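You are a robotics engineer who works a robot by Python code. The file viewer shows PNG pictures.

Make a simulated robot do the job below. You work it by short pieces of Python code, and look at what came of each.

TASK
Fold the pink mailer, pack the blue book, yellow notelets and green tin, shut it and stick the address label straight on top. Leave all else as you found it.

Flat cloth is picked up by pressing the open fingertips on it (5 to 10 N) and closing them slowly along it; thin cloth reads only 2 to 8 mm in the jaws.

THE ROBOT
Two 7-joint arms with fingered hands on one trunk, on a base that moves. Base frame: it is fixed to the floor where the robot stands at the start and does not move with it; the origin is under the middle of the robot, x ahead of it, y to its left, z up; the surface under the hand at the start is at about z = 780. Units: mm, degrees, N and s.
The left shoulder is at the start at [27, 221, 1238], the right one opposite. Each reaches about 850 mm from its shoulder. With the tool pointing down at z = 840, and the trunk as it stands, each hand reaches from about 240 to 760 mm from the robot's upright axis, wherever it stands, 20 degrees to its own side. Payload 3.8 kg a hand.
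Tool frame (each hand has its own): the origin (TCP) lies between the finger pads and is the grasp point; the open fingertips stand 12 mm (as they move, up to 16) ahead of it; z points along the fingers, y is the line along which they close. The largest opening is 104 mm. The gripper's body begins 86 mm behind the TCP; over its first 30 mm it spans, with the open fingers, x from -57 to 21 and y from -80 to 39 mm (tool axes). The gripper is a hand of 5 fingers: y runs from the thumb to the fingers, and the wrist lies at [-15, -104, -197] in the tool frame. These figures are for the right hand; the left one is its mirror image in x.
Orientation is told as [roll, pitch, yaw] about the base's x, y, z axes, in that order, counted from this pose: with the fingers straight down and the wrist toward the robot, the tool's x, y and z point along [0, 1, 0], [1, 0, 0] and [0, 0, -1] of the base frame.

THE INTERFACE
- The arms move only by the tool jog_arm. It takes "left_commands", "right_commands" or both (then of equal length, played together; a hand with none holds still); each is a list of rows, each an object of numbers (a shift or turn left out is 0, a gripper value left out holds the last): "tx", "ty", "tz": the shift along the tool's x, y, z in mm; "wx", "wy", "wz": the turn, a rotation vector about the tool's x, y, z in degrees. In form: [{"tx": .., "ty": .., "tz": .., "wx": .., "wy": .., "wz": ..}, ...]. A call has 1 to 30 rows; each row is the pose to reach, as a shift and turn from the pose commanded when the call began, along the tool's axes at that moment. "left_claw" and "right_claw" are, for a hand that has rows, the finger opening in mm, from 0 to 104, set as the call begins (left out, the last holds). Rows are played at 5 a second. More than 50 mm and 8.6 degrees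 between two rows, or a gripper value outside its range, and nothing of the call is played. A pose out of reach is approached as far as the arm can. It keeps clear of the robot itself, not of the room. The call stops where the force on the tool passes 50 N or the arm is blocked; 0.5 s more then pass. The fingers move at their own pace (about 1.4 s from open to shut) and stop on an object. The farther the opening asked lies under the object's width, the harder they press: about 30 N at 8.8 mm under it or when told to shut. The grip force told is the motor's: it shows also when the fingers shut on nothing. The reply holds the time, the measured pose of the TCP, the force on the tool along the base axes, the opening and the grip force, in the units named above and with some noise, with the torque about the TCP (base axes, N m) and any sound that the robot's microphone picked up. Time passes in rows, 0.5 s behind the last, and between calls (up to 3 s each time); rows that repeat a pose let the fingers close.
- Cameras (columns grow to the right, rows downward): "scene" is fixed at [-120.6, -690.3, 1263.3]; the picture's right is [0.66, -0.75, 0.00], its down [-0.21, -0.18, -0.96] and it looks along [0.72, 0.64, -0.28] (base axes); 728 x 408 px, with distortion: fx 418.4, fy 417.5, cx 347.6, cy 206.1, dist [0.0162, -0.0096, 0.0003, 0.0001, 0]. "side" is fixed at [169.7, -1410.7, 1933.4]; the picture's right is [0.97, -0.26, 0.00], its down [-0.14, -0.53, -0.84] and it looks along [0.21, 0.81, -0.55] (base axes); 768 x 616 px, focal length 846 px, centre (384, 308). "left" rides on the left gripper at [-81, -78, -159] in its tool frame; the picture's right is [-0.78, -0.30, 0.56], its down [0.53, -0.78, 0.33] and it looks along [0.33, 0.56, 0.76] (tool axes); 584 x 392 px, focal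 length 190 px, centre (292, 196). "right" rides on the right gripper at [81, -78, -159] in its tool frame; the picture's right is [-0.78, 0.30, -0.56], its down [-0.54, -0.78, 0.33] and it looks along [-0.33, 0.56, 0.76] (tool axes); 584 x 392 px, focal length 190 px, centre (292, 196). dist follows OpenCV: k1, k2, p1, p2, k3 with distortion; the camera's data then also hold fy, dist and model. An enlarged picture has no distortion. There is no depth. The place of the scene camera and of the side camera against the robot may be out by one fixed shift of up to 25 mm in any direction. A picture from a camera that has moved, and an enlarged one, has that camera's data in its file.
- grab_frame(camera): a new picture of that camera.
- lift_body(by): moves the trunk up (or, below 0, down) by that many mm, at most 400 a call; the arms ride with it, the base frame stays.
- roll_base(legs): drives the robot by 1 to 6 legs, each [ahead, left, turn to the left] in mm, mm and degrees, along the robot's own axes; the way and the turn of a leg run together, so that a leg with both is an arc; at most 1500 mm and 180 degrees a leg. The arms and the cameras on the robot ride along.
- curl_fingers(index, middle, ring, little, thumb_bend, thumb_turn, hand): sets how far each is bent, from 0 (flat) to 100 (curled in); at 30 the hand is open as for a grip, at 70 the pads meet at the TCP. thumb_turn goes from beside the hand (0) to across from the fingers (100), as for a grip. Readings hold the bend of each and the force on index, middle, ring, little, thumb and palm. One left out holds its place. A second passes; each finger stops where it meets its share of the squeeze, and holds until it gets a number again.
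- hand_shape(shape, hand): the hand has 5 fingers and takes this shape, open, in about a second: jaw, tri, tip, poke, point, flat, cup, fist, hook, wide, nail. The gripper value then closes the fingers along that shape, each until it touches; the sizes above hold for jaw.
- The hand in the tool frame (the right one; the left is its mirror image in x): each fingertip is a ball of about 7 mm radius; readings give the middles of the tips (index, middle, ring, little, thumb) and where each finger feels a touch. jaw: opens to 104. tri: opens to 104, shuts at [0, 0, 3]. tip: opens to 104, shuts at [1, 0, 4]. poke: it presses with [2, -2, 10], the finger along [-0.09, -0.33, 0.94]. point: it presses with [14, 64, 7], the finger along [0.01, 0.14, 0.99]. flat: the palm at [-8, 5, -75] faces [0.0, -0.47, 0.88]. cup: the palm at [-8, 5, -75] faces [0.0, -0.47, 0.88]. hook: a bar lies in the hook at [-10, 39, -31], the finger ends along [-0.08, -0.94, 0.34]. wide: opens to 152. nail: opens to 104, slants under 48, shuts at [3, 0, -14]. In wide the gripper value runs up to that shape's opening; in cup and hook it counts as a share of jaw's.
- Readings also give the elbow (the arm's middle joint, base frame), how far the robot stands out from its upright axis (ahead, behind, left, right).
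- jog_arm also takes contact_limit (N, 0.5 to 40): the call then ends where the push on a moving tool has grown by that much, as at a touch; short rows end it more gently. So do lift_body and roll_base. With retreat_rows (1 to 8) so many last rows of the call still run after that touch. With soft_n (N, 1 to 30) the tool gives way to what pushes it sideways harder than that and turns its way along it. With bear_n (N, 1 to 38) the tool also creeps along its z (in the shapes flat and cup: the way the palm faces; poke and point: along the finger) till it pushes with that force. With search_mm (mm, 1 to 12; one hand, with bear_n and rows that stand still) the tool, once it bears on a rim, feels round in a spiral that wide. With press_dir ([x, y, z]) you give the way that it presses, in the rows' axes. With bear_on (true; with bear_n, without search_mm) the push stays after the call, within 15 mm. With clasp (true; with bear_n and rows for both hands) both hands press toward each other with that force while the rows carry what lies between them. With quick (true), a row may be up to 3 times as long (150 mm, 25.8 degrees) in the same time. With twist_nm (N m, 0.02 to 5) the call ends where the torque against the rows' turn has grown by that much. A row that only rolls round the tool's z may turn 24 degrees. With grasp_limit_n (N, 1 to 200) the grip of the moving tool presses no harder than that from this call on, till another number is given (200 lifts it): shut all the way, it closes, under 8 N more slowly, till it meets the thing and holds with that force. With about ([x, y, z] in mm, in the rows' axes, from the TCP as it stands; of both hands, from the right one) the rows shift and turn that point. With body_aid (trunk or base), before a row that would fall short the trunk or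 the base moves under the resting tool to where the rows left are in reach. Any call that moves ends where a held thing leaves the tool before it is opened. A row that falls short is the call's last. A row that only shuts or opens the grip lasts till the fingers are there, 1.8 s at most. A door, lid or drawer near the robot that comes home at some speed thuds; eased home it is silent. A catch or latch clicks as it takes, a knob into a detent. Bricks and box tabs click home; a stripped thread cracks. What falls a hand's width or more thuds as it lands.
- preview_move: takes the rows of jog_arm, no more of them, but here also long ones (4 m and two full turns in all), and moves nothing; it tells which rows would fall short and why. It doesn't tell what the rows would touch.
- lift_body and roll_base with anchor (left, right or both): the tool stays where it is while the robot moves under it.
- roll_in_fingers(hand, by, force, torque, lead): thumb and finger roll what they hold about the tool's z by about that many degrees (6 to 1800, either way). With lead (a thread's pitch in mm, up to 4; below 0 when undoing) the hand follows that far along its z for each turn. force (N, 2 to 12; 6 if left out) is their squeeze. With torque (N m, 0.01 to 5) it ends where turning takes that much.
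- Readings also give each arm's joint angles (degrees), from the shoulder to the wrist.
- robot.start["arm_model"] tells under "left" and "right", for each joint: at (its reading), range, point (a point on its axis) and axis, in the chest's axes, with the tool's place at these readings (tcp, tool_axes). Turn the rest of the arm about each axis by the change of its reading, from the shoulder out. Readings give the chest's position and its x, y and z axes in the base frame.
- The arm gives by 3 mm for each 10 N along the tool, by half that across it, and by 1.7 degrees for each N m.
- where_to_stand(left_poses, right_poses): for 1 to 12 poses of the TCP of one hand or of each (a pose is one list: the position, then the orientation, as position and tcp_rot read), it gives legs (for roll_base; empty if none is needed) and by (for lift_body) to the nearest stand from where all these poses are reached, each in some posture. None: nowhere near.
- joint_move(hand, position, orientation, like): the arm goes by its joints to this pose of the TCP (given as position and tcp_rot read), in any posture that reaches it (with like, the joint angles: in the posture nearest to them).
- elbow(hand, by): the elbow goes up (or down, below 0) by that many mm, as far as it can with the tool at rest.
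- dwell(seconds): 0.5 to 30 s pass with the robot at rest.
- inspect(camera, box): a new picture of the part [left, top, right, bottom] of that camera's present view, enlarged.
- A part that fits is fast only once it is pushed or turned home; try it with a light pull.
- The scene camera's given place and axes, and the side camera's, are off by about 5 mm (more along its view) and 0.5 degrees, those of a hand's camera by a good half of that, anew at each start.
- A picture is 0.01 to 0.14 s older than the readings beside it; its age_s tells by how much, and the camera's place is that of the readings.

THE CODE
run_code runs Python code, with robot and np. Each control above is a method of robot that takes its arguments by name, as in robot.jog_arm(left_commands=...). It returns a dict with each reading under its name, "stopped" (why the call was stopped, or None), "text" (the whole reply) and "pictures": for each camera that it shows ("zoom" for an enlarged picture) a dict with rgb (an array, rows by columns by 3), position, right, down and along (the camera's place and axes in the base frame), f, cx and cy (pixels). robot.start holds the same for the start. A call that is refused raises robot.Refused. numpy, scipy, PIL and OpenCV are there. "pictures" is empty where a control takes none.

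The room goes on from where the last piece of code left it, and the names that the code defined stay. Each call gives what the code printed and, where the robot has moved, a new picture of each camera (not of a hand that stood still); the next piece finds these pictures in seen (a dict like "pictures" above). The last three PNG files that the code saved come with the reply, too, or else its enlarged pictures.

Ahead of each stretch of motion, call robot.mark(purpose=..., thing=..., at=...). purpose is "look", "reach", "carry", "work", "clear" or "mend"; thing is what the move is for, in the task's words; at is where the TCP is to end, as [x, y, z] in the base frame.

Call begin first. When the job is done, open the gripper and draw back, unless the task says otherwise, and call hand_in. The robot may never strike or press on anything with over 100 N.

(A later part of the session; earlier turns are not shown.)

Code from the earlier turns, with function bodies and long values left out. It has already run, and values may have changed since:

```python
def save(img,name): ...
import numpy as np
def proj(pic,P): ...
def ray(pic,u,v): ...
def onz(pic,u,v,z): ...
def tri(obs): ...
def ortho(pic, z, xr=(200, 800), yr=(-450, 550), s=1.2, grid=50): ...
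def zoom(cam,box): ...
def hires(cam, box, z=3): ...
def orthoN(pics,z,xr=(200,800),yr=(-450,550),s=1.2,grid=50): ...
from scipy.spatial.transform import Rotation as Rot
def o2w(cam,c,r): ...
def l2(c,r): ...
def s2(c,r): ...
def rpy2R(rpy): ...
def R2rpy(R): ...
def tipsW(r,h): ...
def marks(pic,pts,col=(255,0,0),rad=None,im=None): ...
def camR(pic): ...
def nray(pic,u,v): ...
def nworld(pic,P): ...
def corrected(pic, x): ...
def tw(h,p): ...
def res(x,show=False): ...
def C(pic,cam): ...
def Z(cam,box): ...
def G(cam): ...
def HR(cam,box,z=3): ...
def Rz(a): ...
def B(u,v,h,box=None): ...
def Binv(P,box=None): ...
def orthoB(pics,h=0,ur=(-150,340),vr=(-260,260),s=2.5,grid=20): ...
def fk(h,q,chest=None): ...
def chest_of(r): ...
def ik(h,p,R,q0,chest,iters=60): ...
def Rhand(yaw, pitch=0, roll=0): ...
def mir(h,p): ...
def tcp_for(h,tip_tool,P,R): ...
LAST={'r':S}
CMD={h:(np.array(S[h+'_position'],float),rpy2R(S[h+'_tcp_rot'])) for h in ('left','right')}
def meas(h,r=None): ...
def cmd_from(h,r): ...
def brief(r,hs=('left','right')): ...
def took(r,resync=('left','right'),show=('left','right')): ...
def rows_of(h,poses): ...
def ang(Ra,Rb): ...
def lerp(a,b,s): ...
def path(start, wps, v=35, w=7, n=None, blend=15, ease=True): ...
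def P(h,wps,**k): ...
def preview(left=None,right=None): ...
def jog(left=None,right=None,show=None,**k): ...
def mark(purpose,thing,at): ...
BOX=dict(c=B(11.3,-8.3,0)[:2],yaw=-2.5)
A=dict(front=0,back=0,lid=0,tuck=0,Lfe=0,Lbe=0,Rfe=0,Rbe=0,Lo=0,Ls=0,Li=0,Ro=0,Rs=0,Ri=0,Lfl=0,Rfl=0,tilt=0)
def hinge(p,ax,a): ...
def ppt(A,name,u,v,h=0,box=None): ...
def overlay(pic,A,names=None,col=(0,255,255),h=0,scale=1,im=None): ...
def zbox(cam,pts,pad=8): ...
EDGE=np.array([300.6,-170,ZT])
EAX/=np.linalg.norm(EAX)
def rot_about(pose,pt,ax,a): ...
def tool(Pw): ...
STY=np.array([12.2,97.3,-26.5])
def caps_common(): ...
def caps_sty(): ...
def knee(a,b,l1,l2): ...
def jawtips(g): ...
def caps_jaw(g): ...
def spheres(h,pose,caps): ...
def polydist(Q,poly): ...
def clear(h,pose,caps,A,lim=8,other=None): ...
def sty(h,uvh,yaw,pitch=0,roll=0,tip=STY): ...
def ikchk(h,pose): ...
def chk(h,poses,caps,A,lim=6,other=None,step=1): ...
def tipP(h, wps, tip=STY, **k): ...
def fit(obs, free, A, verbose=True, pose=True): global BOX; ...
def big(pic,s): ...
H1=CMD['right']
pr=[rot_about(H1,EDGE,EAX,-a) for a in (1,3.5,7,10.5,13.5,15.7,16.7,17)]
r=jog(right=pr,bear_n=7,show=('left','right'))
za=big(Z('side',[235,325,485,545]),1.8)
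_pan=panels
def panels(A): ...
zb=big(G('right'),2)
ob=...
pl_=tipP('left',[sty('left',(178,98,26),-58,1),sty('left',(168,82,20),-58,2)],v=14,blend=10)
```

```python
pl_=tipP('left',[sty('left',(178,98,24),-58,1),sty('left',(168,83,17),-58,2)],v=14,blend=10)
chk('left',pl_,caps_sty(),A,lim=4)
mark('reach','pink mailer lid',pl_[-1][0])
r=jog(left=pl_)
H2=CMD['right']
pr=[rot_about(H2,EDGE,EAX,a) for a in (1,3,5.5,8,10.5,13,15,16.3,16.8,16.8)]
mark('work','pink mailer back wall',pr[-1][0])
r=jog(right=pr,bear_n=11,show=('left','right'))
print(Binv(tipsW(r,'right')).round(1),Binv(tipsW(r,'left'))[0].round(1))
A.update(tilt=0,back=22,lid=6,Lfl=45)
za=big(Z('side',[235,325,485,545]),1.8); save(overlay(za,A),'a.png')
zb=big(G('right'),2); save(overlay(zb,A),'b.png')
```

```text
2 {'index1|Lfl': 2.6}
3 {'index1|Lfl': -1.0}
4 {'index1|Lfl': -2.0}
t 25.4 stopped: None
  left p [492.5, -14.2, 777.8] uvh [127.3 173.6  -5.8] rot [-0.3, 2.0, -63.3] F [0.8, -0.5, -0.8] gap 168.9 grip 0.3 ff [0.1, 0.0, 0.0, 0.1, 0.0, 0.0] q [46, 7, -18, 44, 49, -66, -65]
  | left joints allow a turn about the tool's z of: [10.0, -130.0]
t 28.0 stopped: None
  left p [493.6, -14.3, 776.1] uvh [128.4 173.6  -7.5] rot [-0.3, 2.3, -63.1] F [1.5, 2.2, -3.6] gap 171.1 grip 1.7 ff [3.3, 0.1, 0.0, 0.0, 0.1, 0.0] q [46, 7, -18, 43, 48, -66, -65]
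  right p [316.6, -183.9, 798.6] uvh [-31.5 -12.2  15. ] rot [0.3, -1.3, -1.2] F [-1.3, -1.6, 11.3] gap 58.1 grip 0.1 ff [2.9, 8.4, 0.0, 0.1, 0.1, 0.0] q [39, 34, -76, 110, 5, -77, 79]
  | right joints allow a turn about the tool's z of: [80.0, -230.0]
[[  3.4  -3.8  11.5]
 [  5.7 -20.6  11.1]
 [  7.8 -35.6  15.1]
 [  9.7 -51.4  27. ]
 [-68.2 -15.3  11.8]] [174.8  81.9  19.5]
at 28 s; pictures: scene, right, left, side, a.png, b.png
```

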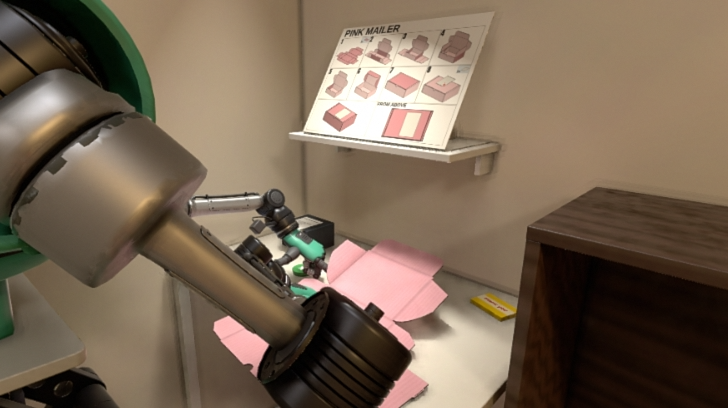

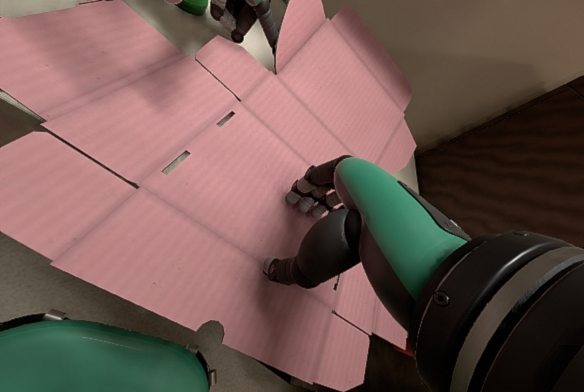

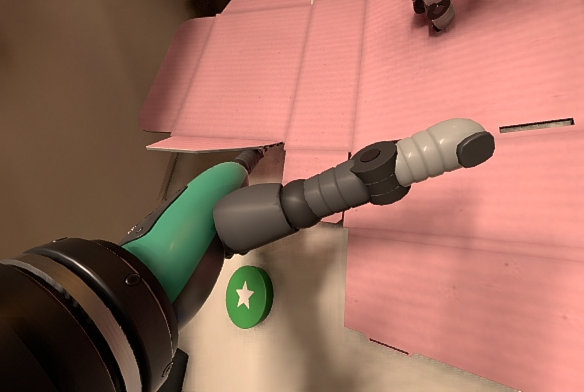

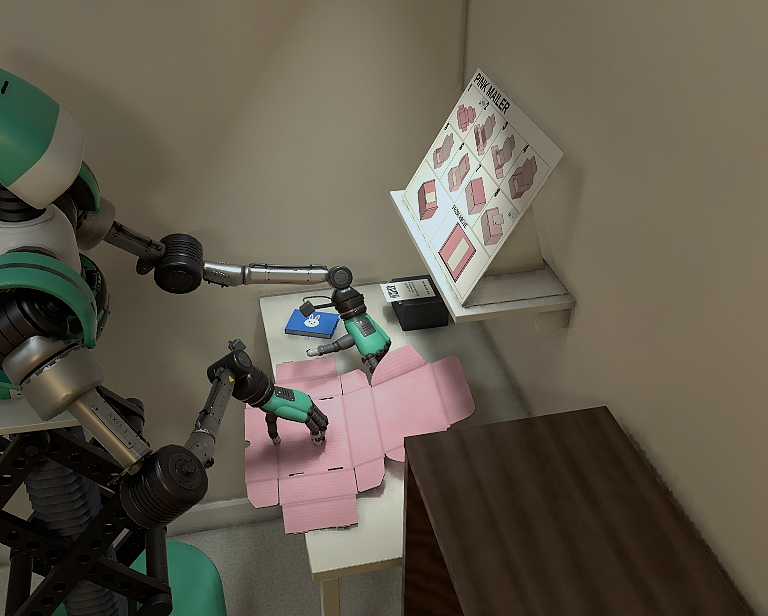

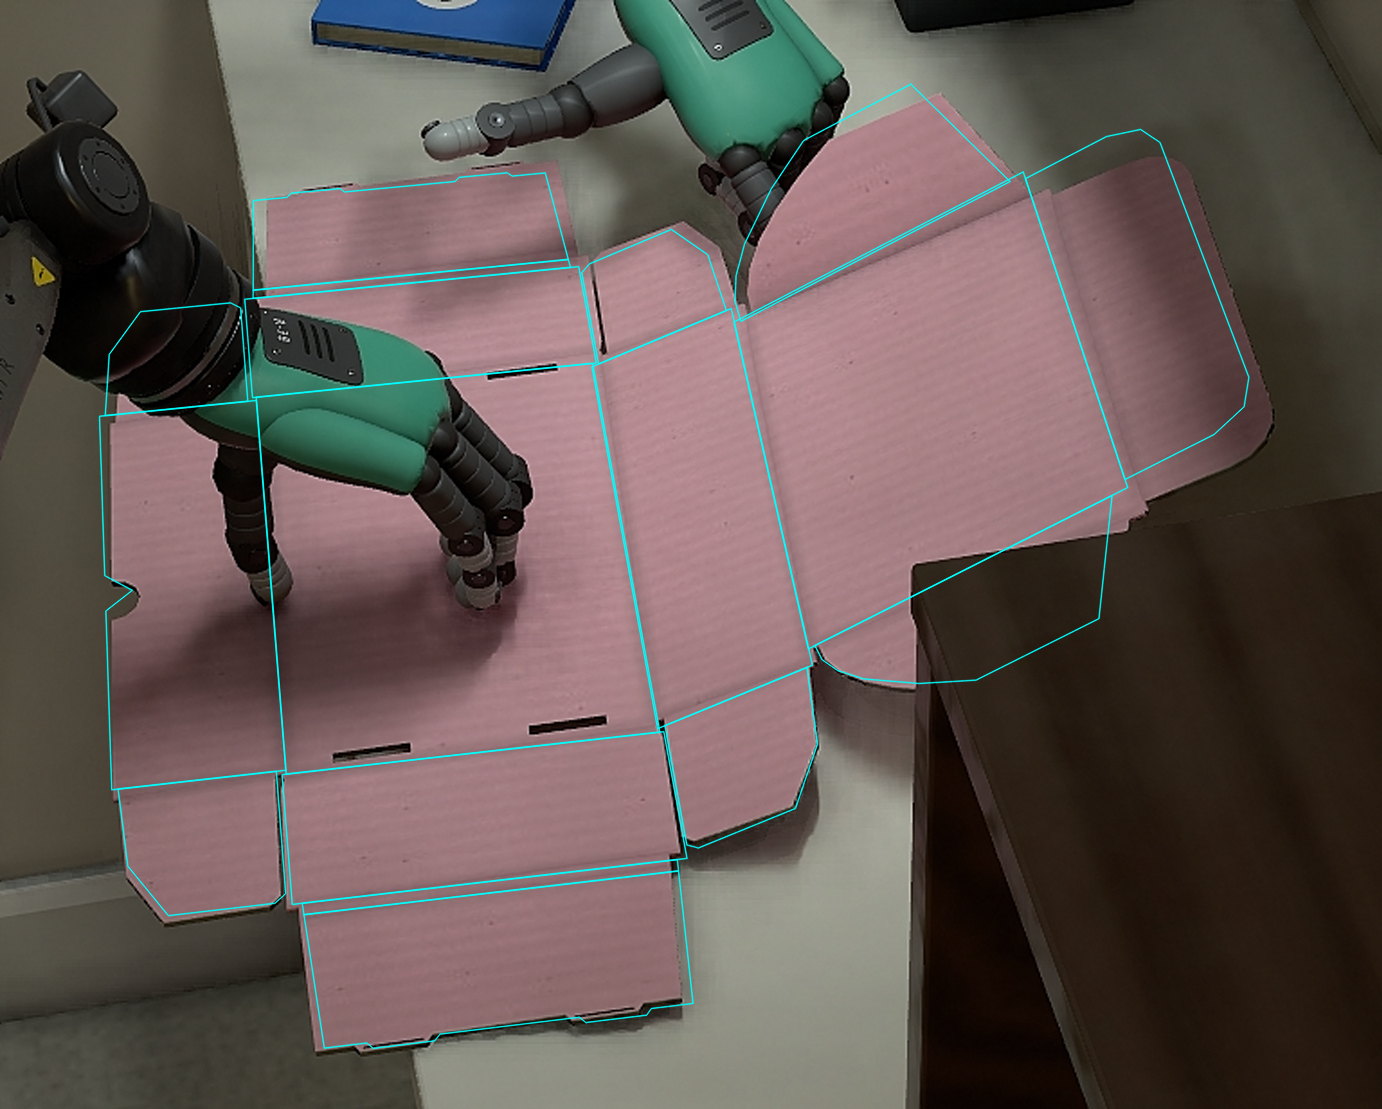

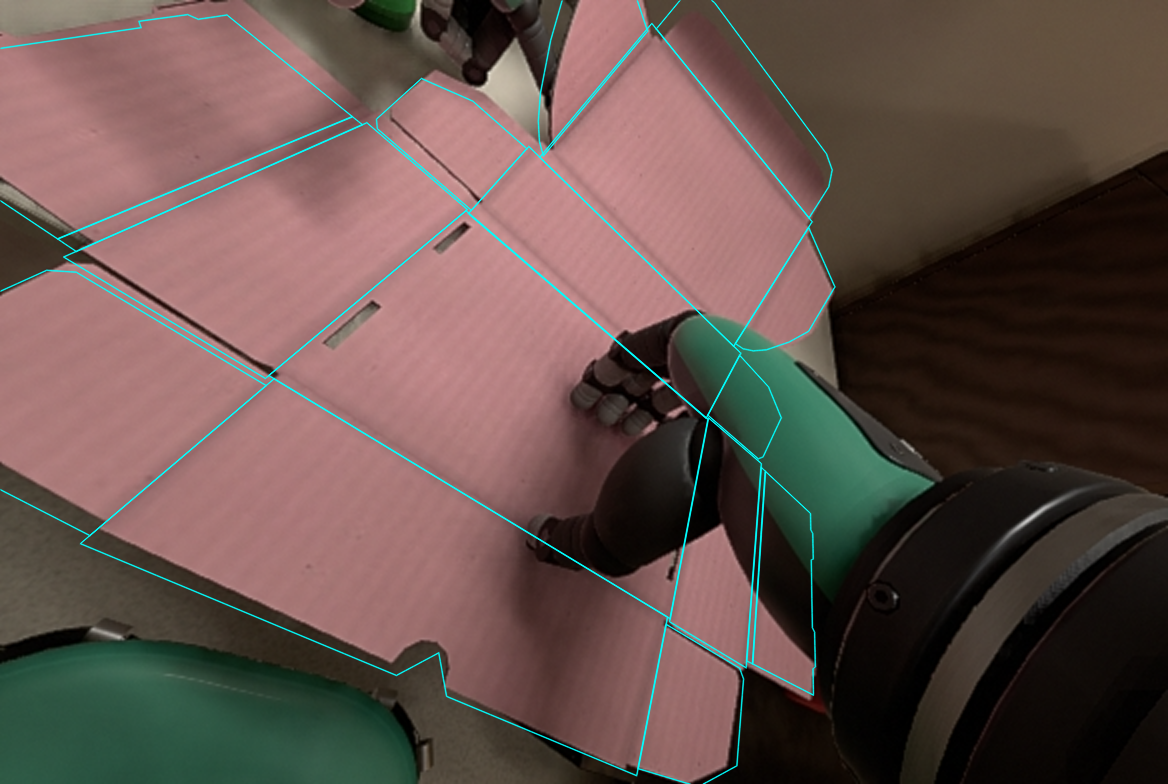

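```python
p0,Rc=CMD['right']
R1=Rot.from_rotvec(np.radians(1.2)*EAX).as_matrix()@Rc
r=jog(right=[(p0+[0,0,-1.5],R1),(p0+[0,0,-3],R1)]+[(p0+[0,0,-4],R1)]*4,bear_n=19,bear_on=True,show=('left','right'))
print(Binv(tipsW(r,'right')).round(1),Binv(tipsW(r,'left'))[0].round(1))
za=big(Z('side',[235,325,485,545]),1.8); save(za['rgb'],'a.png')
zb=big(G('right'),2); save(zb['rgb'],'b.png')
```

```text
t 29.8 stopped: None
  left p [494.6, -13.1, 776.4] uvh [129.3 174.9  -7.2] rot [-0.4, 2.1, -62.8] F [3.9, 4.6, -2.1] gap 166.2 grip 3.2 ff [6.2, 0.1, 0.0, 0.0, 0.0, 0.0] q [46, 7, -18, 43, 49, -66, -64]
  right p [317.6, -184.1, 794.5] uvh [-30.5 -12.3  10.9] rot [-0.2, -0.2, -1.5] F [-0.4, -3.3, 18.8] gap 58.0 grip 0.1 ff [1.1, 13.4, 0.0, 0.0, 4.6, 0.0] q [39, 34, -76, 109, 7, -77, 78]
  | right joints allow a turn about the tool's z of: [80.0, -230.0]
[[  5.3  -2.8   7.1]
 [  6.5 -21.    6.4]
 [  8.7 -35.9  10.5]
 [ 10.7 -51.6  22.6]
 [-67.2 -15.2   8.4]] [168.4  79.8  18.8]
at 30 s; pictures: scene, left, side, a.png, b.png
```

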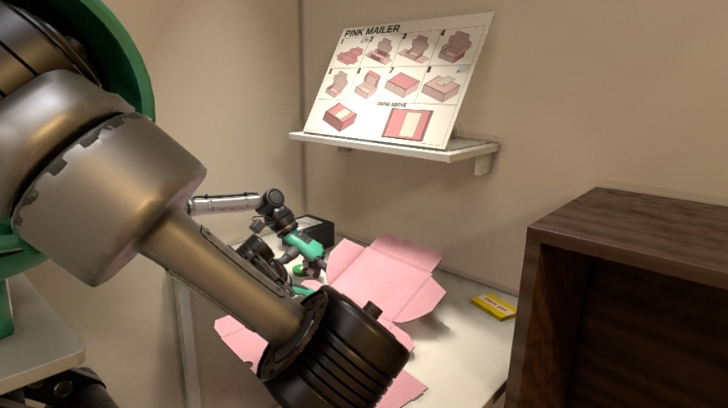

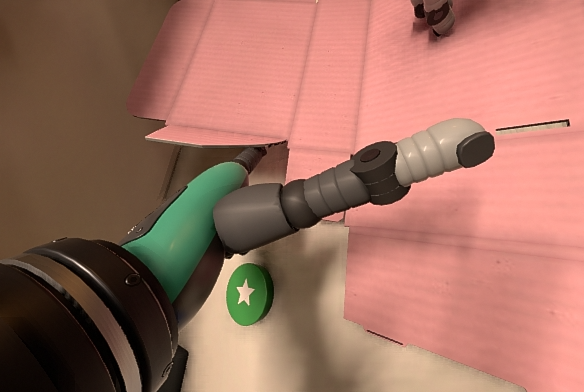

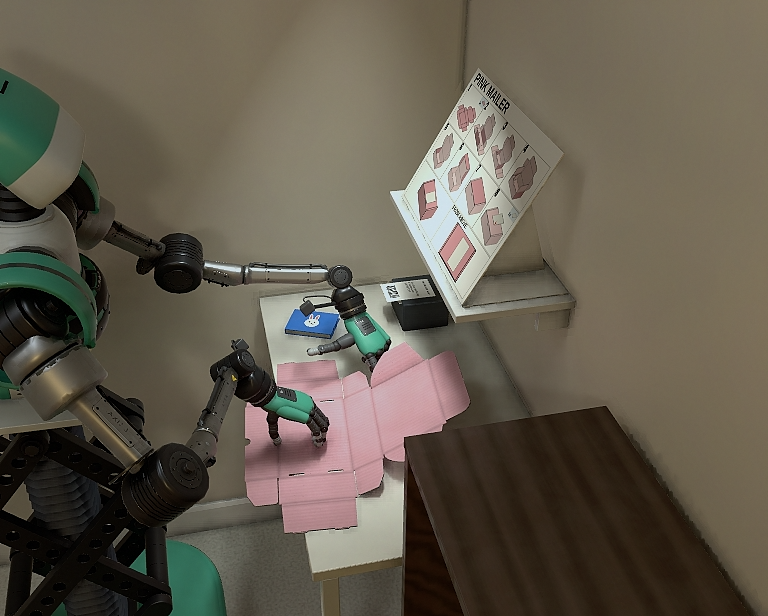

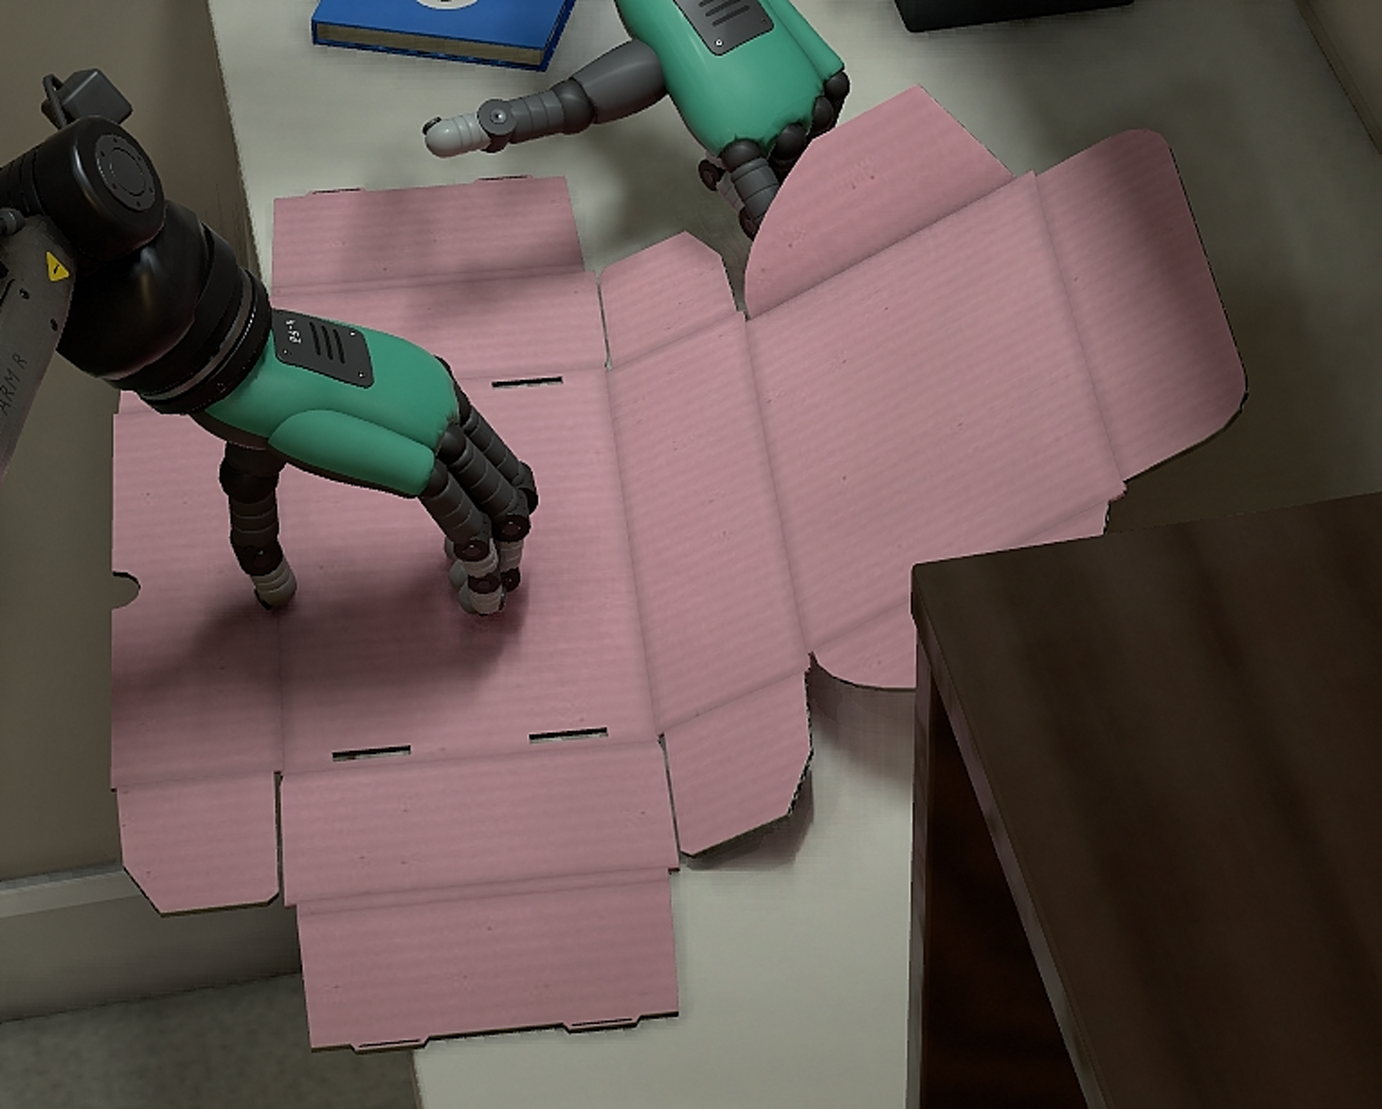

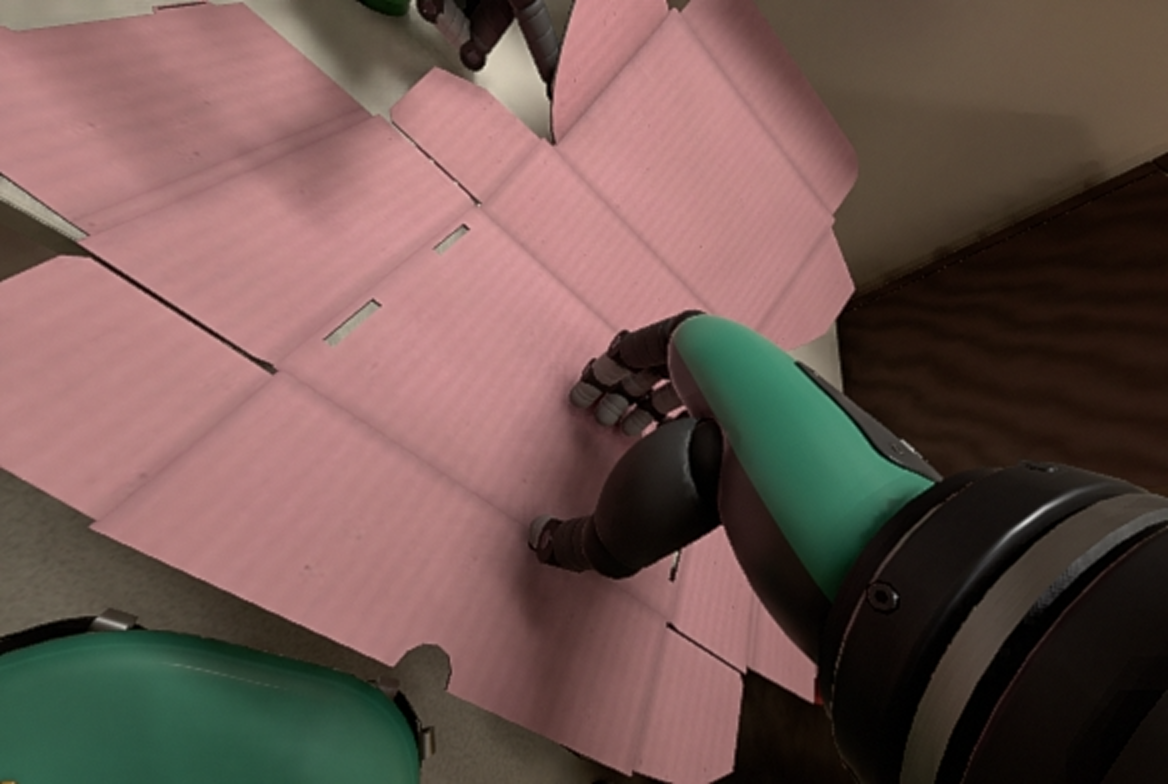

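```python
ob=[(za,565,176,'Li',63.5,238.8,0),(za,274,198,'Li',-63.5,238.8,0),(za,311,1047,'Ri',-63.5,-238.8,0),(za,678,1012,'Ri',63.5,-238.8,0),(za,112,787,'front',-132.3,-105.3,0),(za,113,414,'front',-132.3,105.3,0),
(za,686,232,'Lbe',114,169.5,0),(za,789,812,'Rbe',114,-169.5,0),(za,1032,171,'lid',266,96.5,0),(za,1124,490,'lid',266,-96.5,0),(za,920,86,'Lfl',241,150.5,0),(za,812,139,'Lfl',191,150.5,0),
(zb,434,68,'Lbe',114,169.5,0),(zb,854,290,'Rfl',241,-150.5,0),(zb,241,3,'Li',63.5,238.8,0),(zb,672,8,'lid',266,96.5,0)]
fit(ob,['back','lid','Lfl'],A)
r=LAST['r']; print(r['left_fingertips'][0],r['left_bend'],[l for l in r['text'].split('\n') if 'left' in l and ('touch' in l or 'torque' in l)])
print(clear('left',meas('left'),caps_sty(),A))
print(r['text'])
save(big(Z('left',[215,110,325,185]),2)['rgb'],'a.png'); save(big(Z('right',[200,0,320,80]),2)['rgb'],'b.png'); save(big(Z('scene',[290,235,370,290]),1.5)['rgb'],'c.png')
```

```text
c [ 351.3 -176.8] yaw -7.09 {'back': np.float64(25.4), 'lid': np.float64(4.1), 'Lfl': np.float64(44.9)} err [0.6 0.2 0.8 1.4 0.8 0.9 0.8 0.8 0.2 0.2 1.3 0.5 0.6 0.5 0.6 1.5]
[-18.7, 100.1, -29.6] [0.0, 100.0, 100.0, 100.0, 0.0, 4.0] ['left_wrist_torque: [-0.05, 0.21, 0.39]', 'left_touch: [[-21.7, 68.0, -58.6], -, -, -, -]']
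{('index1', 'Lfl'): 4.1, ('index2', 'Lfl'): 6.2, ('index2', 'lid'): 7.8}
t: 29.8
left_position: [494.6, -13.1, 776.4]
left_tcp_rot: [-0.4, 2.1, -62.8]
left_force: [3.9, 4.6, -2.1]
left_mean force: [2.33, 2.38, -2.36]
left_wrist_torque: [-0.05, 0.21, 0.39]
left_finger_gap: 166.2
left_gripper_force: 3.2
left_shape: fingers
left_bend: [0.0, 100.0, 100.0, 100.0, 0.0, 4.0]
left_finger forces: [6.2, 0.1, 0.0, 0.0, 0.0, 0.0]
left_fingertips: [[-18.7, 100.1, -29.6], [9.8, -7.7, -57.9], [25.2, -10.2, -63.1], [37.0, -9.5, -67.5], [-106.0, -47.1, -90.1]]
left_touch: [[-21.7, 68.0, -58.6], -, -, -, -]
left_joint angles: [45.9, 6.9, -17.8, 43.2, 48.6, -66.3, -64.5]
left_elbow: [145.5, 110.4, 1042.8]
right_position: [317.6, -184.1, 794.5]
right_tcp_rot: [-0.2, -0.2, -1.5]
right_force: [-0.4, -3.3, 18.8]
right_mean force: [-0.51, -3.59, 18.92]
right_still pressing with: 19
right_wrist_torque: [-0.17, -0.28, -0.19]
right_finger_gap: 58.0
right_gripper_force: 0.1
right_shape: jaw
right_bend: [48.0, 48.0, 48.0, 48.0, 47.0, 100.0]
right_finger forces: [1.1, 13.4, 0.0, 0.0, 4.6, 0.0]
right_fingertips: [[7.0, 36.3, 3.9], [-11.2, 36.3, 4.7], [-26.3, 37.4, 0.6], [-42.1, 38.4, -11.4], [-0.3, -36.9, 2.4]]
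right_touch: [[11.9, 39.9, 12.2], [-7.9, 34.6, 12.2], -, -, [3.0, -41.0, 11.9]]
right_joint angles: [39.4, 33.8, -75.9, 108.8, 6.7, -77.1, 78.1]
right_elbow: [85.5, -495.0, 1033.1]
right joints allow a turn about the tool's z of: [80.0, -230.0]
trunk travel left (down, up): [-311.0, 145.0]
robot x, y, heading: [-100.0, -139.0, 0.4]
stands out: [662.0, 388.0, 346.0, 425.0]
chest position: [-113.3, -138.0, 1239.7]
chest axes: [[0.9984, 0.0064, -0.0565], [-0.0064, 1.0, -0.0002], [0.0565, 0.0006, 0.9984]]
at 30 s; pictures: a.png, b.png, c.png
```

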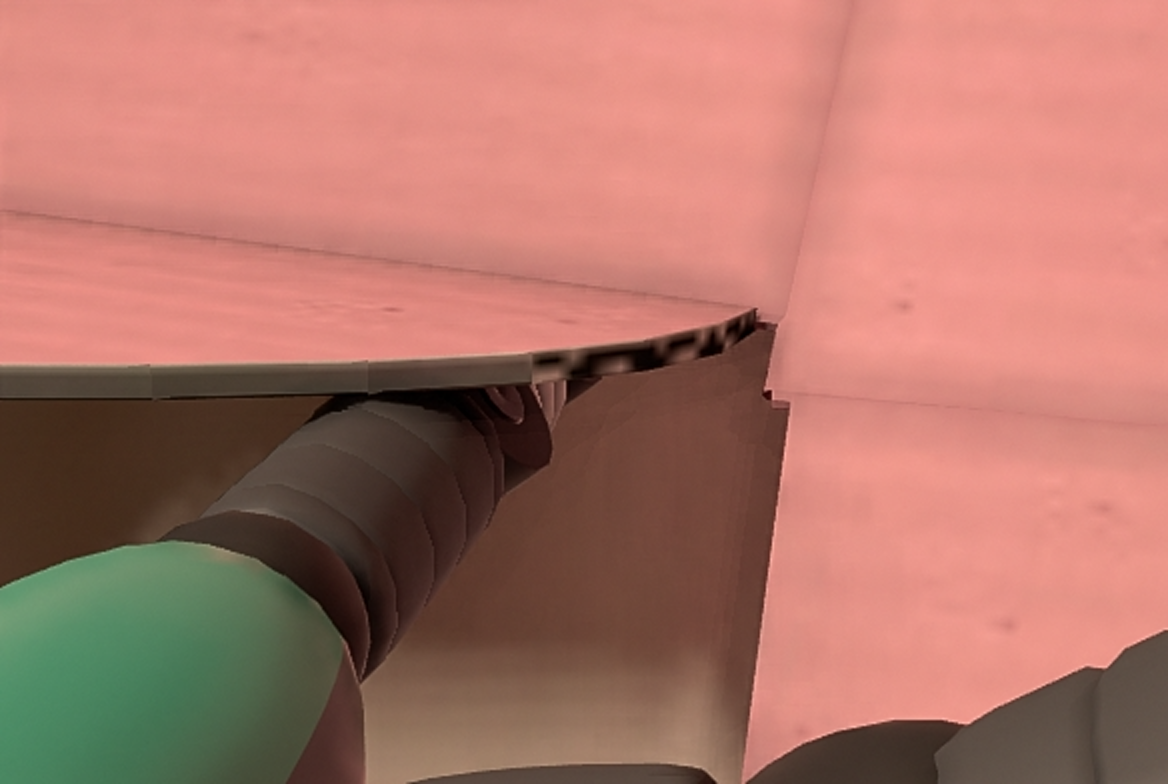

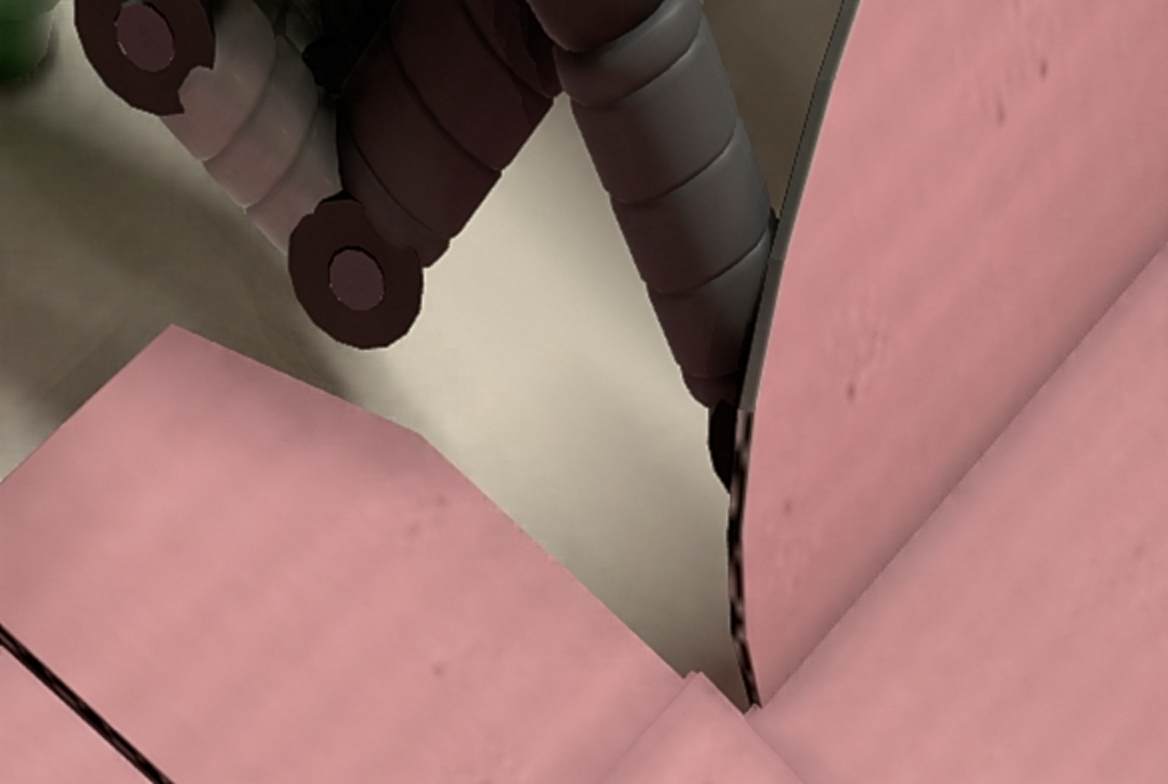

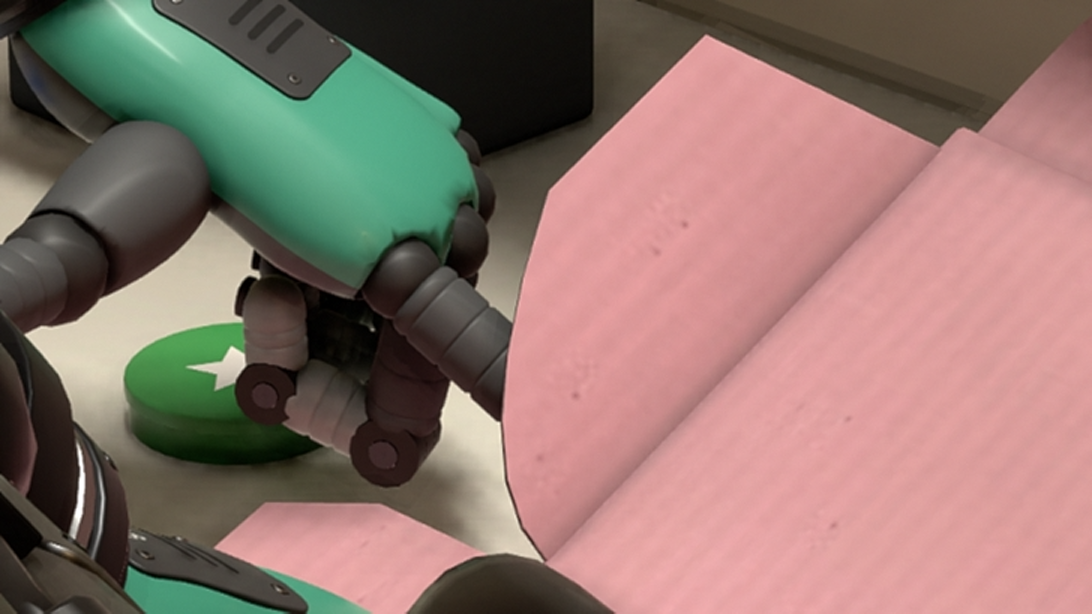

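```python
def touch_pose(h,A,panel,u,v,yaw,pitch,roll=0,parts=('index1','index2','indextip'),against=None,gap=0,caps=None,tip=STY):
    # fingertip on the outer (under) face of a panel, backed off along its normal till the finger just touches
    caps=caps or caps_sty(); against=against or [panel]; PN=panels(A)
    for off in np.arange(-45,-9.9,0.5):
        ps=sty(h,Binv(ppt(A,panel,u,v,off)),yaw,pitch,roll,tip)
        N,Pt,Rr=spheres(h,ps,[c for c in caps if c[0] in parts]); Q=Binv(Pt); m=1e9
        for n in against:
            T,poly=PN[n]; L=(Q-T[:3,3])@T[:3,:3]; m=min(m,(np.hypot(polydist(L[:,:2],poly),np.maximum(0,np.abs(L[:,2]+1.5)-1.5))-Rr).min())
        if m<=gap: break
    return ps
T=panels(A)['lid'][0]; tipnow=Binv(CMD['left'][0]+CMD['left'][1]@mir('left',STY)); print('tip in lid frame',((tipnow-T[:3,3])@T[:3,:3]).round(1),R2rpy(CMD['left'][1]))
ths=[28,33,39,46,53,60,67,74,81,88,94,98]
arc=[];As=[]
for th in ths:
    s=min(1,(th-25)/60); Ai=dict(A,back=th,lid=5,Lfl=42)
    ps=touch_pose('left',Ai,'lid',172+8*s,84-4*s,-56-24*s,2-6*s,against=['lid','Lfl'],gap=3.5-4.5*s); arc.append(ps); As.append(Ai)
    print(th,Binv(ps[0]+ps[1]@mir('left',STY)).round(0),ikchk('left',ps),clear('left',ps,caps_sty(),Ai,lim=6,other=('right',CMD['right'],caps_jaw(58))))
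preview(left=arc)
```

```text
tip in lid frame [160.9  90.  -27.6] [ -0.15         1.99985857 -63.40811039]
28 [180.  84.  17.] ([53.0, 7.0, -27.0, 32.0, 58.0, -61.0, -68.0], np.float64(0.0), np.float64(0.0)) {('palm', 'Lfl'): 1.4, ('index1', 'Lfl'): 3.2}
33 [176.  83.  30.] ([53.0, 8.0, -28.0, 34.0, 60.0, -64.0, -69.0], np.float64(0.0), np.float64(0.0)) {('palm', 'Lfl'): -0.1, ('index1', 'Lfl'): 2.7}
39 [170.  83.  45.] ([53.0, 9.0, -28.0, 38.0, 61.0, -67.0, -69.0], np.float64(0.0), np.float64(0.0)) {('palm', 'Lfl'): -0.6, ('index1', 'Lfl'): 2.1, ('index2', 'Lfl'): 4.3, ('index2', 'lid'): 5.0}
46 [160.  83.  61.] ([52.0, 11.0, -29.0, 42.0, 63.0, -70.0, -69.0], np.float64(0.0), np.float64(0.0)) {('palm', 'Lfl'): 1.1, ('index1', 'Lfl'): 1.7, ('index2', 'Lfl'): 2.2, ('index2', 'lid'): 2.7}
53 [149.  82.  74.] ([52.0, 13.0, -30.0, 46.0, 65.0, -72.0, -70.0], np.float64(0.0), np.float64(0.0)) {('index2', 'Lfl'): 1.3, ('index2', 'lid'): 1.4, ('index1', 'Lfl'): 1.6, ('palm', 'Lfl'): 3.6}
60 [137.  82.  85.] ([51.0, 15.0, -31.0, 49.0, 68.0, -74.0, -71.0], np.float64(0.0), np.float64(0.0)) {('index2', 'Lfl'): 0.5, ('index2', 'lid'): 0.6, ('index1', 'Lfl'): 2.3}
67 [124.  81.  95.] ([51.0, 17.0, -32.0, 52.0, 70.0, -76.0, -72.0], np.float64(0.0), np.float64(0.0)) {('index2', 'Lfl'): 0.3, ('index2', 'lid'): 0.4, ('index1', 'Lfl'): 3.5}
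74 [109.  81. 102.] ([50.0, 18.0, -33.0, 55.0, 73.0, -78.0, -73.0], np.float64(0.0), np.float64(0.0)) {('index2', 'lid'): -0.2, ('index2', 'Lfl'): -0.2, ('index1', 'Lfl'): 4.5, ('indextip', 'lid'): 5.5}
81 [ 93.  80. 107.] ([49.0, 20.0, -34.0, 58.0, 76.0, -79.0, -74.0], np.float64(0.0), np.float64(0.0)) {('index2', 'lid'): -1.1, ('index2', 'Lfl'): -0.7, ('indextip', 'lid'): 2.5, ('index1', 'Lfl'): 5.6}
88 [ 78.  80. 110.] ([47.0, 23.0, -35.0, 62.0, 78.0, -80.0, -73.0], np.float64(0.0), np.float64(0.0)) {('index2', 'lid'): -1.2, ('index2', 'Lfl'): -0.8, ('indextip', 'lid'): 0.5}
94 [ 65.  80. 110.] ([45.0, 25.0, -35.0, 67.0, 78.0, -80.0, -72.0], np.float64(0.0), np.float64(0.0)) {('index2', 'lid'): -0.5, ('index2', 'Lfl'): -0.2, ('indextip', 'lid'): -0.0}
98 [ 58.  80. 110.] ([44.0, 26.0, -35.0, 69.0, 79.0, -79.0, -71.0], np.float64(0.0), np.float64(0.0)) {('indextip', 'lid'): -0.0, ('index2', 'lid'): -0.0, ('index2', 'Lfl'): 0.6}
preview: every row is in reach
left fingertips at the last pose, as now bent (base frame): [[415.0, -108.0, 898.0], [437.0, 3.0, 916.0], [452.0, 7.0, 921.0], [464.0, 8.0, 925.0], [319.0, 39.0, 945.0]]
at 30 s; pictures: scene, side
```

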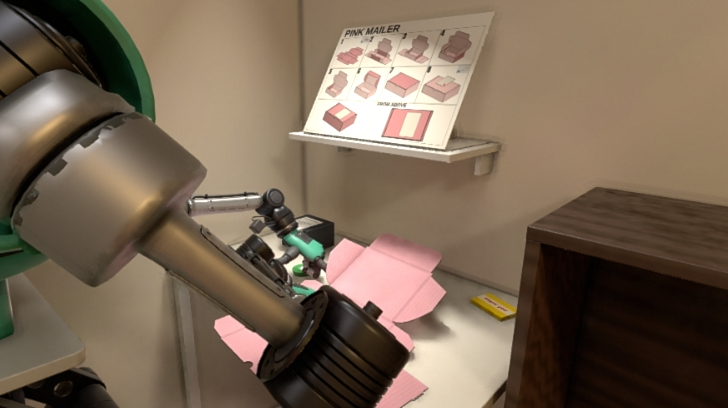

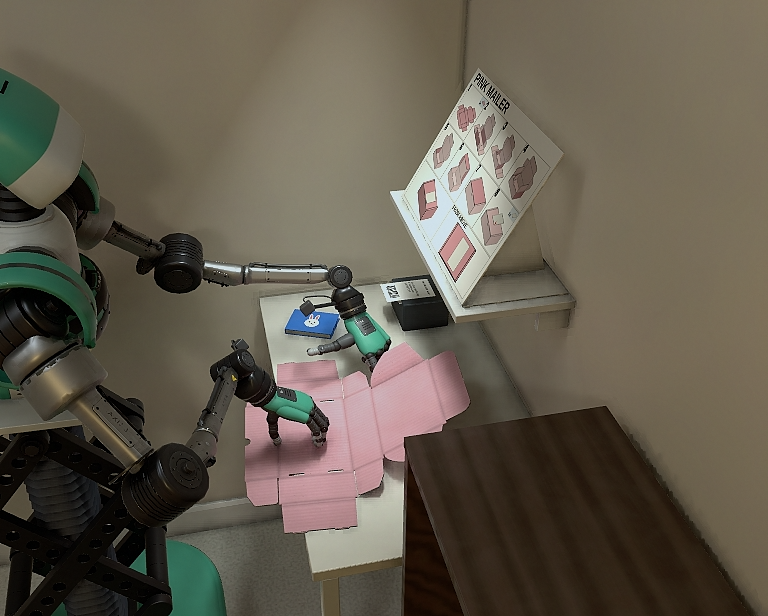

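```python
arc=[]
for th in ths:
    s=min(1,(th-25)/60); Ai=dict(A,back=th,lid=5,Lfl=42)
    ps=touch_pose('left',Ai,'lid',162+16*s,90-8*s,-56.5-24*s,2-6*s,against=['lid','Lfl'],gap=3.5-4.5*s); arc.append(ps)
mark('work','pink mailer back wall',arc[-1][0])
r=jog(left=arc+[arc[-1]]*2,show=('left','right'))
print(r['left_mean force'],r['left_fingertips'][0],r.get('left_touch'))
A.update(back=96,lid=5,Lfl=25)
za=big(Z('side',[225,300,465,545]),1.8); save(overlay(za,A),'a.png')
zb=big(G('right'),2); save(overlay(zb,A),'b.png')
zc=big(G('left'),2); save(overlay(zc,A),'c.png')
```

```text
t 33.3 stopped: None
  left p [429.2, -8.1, 858.3] uvh [ 56.4 177.1  74.7] rot [-0.3, -4.0, -87.3] F [0.7, -0.9, 1.2] gap 169.4 grip 0.9 ff [1.6, 0.0, 0.0, 0.0, 0.0, 0.0] q [39, 14, -15, 67, 60, -90, -76]
  right p [318.8, -183.5, 795.3] uvh [-31.5 -10.6  11.7] rot [-0.1, -0.2, -1.4] F [2.8, -1.3, 18.8] gap 58.1 grip 0.0 ff [0.1, 15.4, 0.0, 0.1, 2.5, 0.1] q [39, 34, -76, 109, 7, -77, 78]
  | left joints allow a turn about the tool's z of: [50.0, -130.0]
[1.08, 0.15, -0.15] [-12.8, 101.6, -30.6] [[-18.8, 84.4, -37.8], None, None, None, None]
at 34 s; pictures: scene, left, side, a.png, b.png, c.png
```

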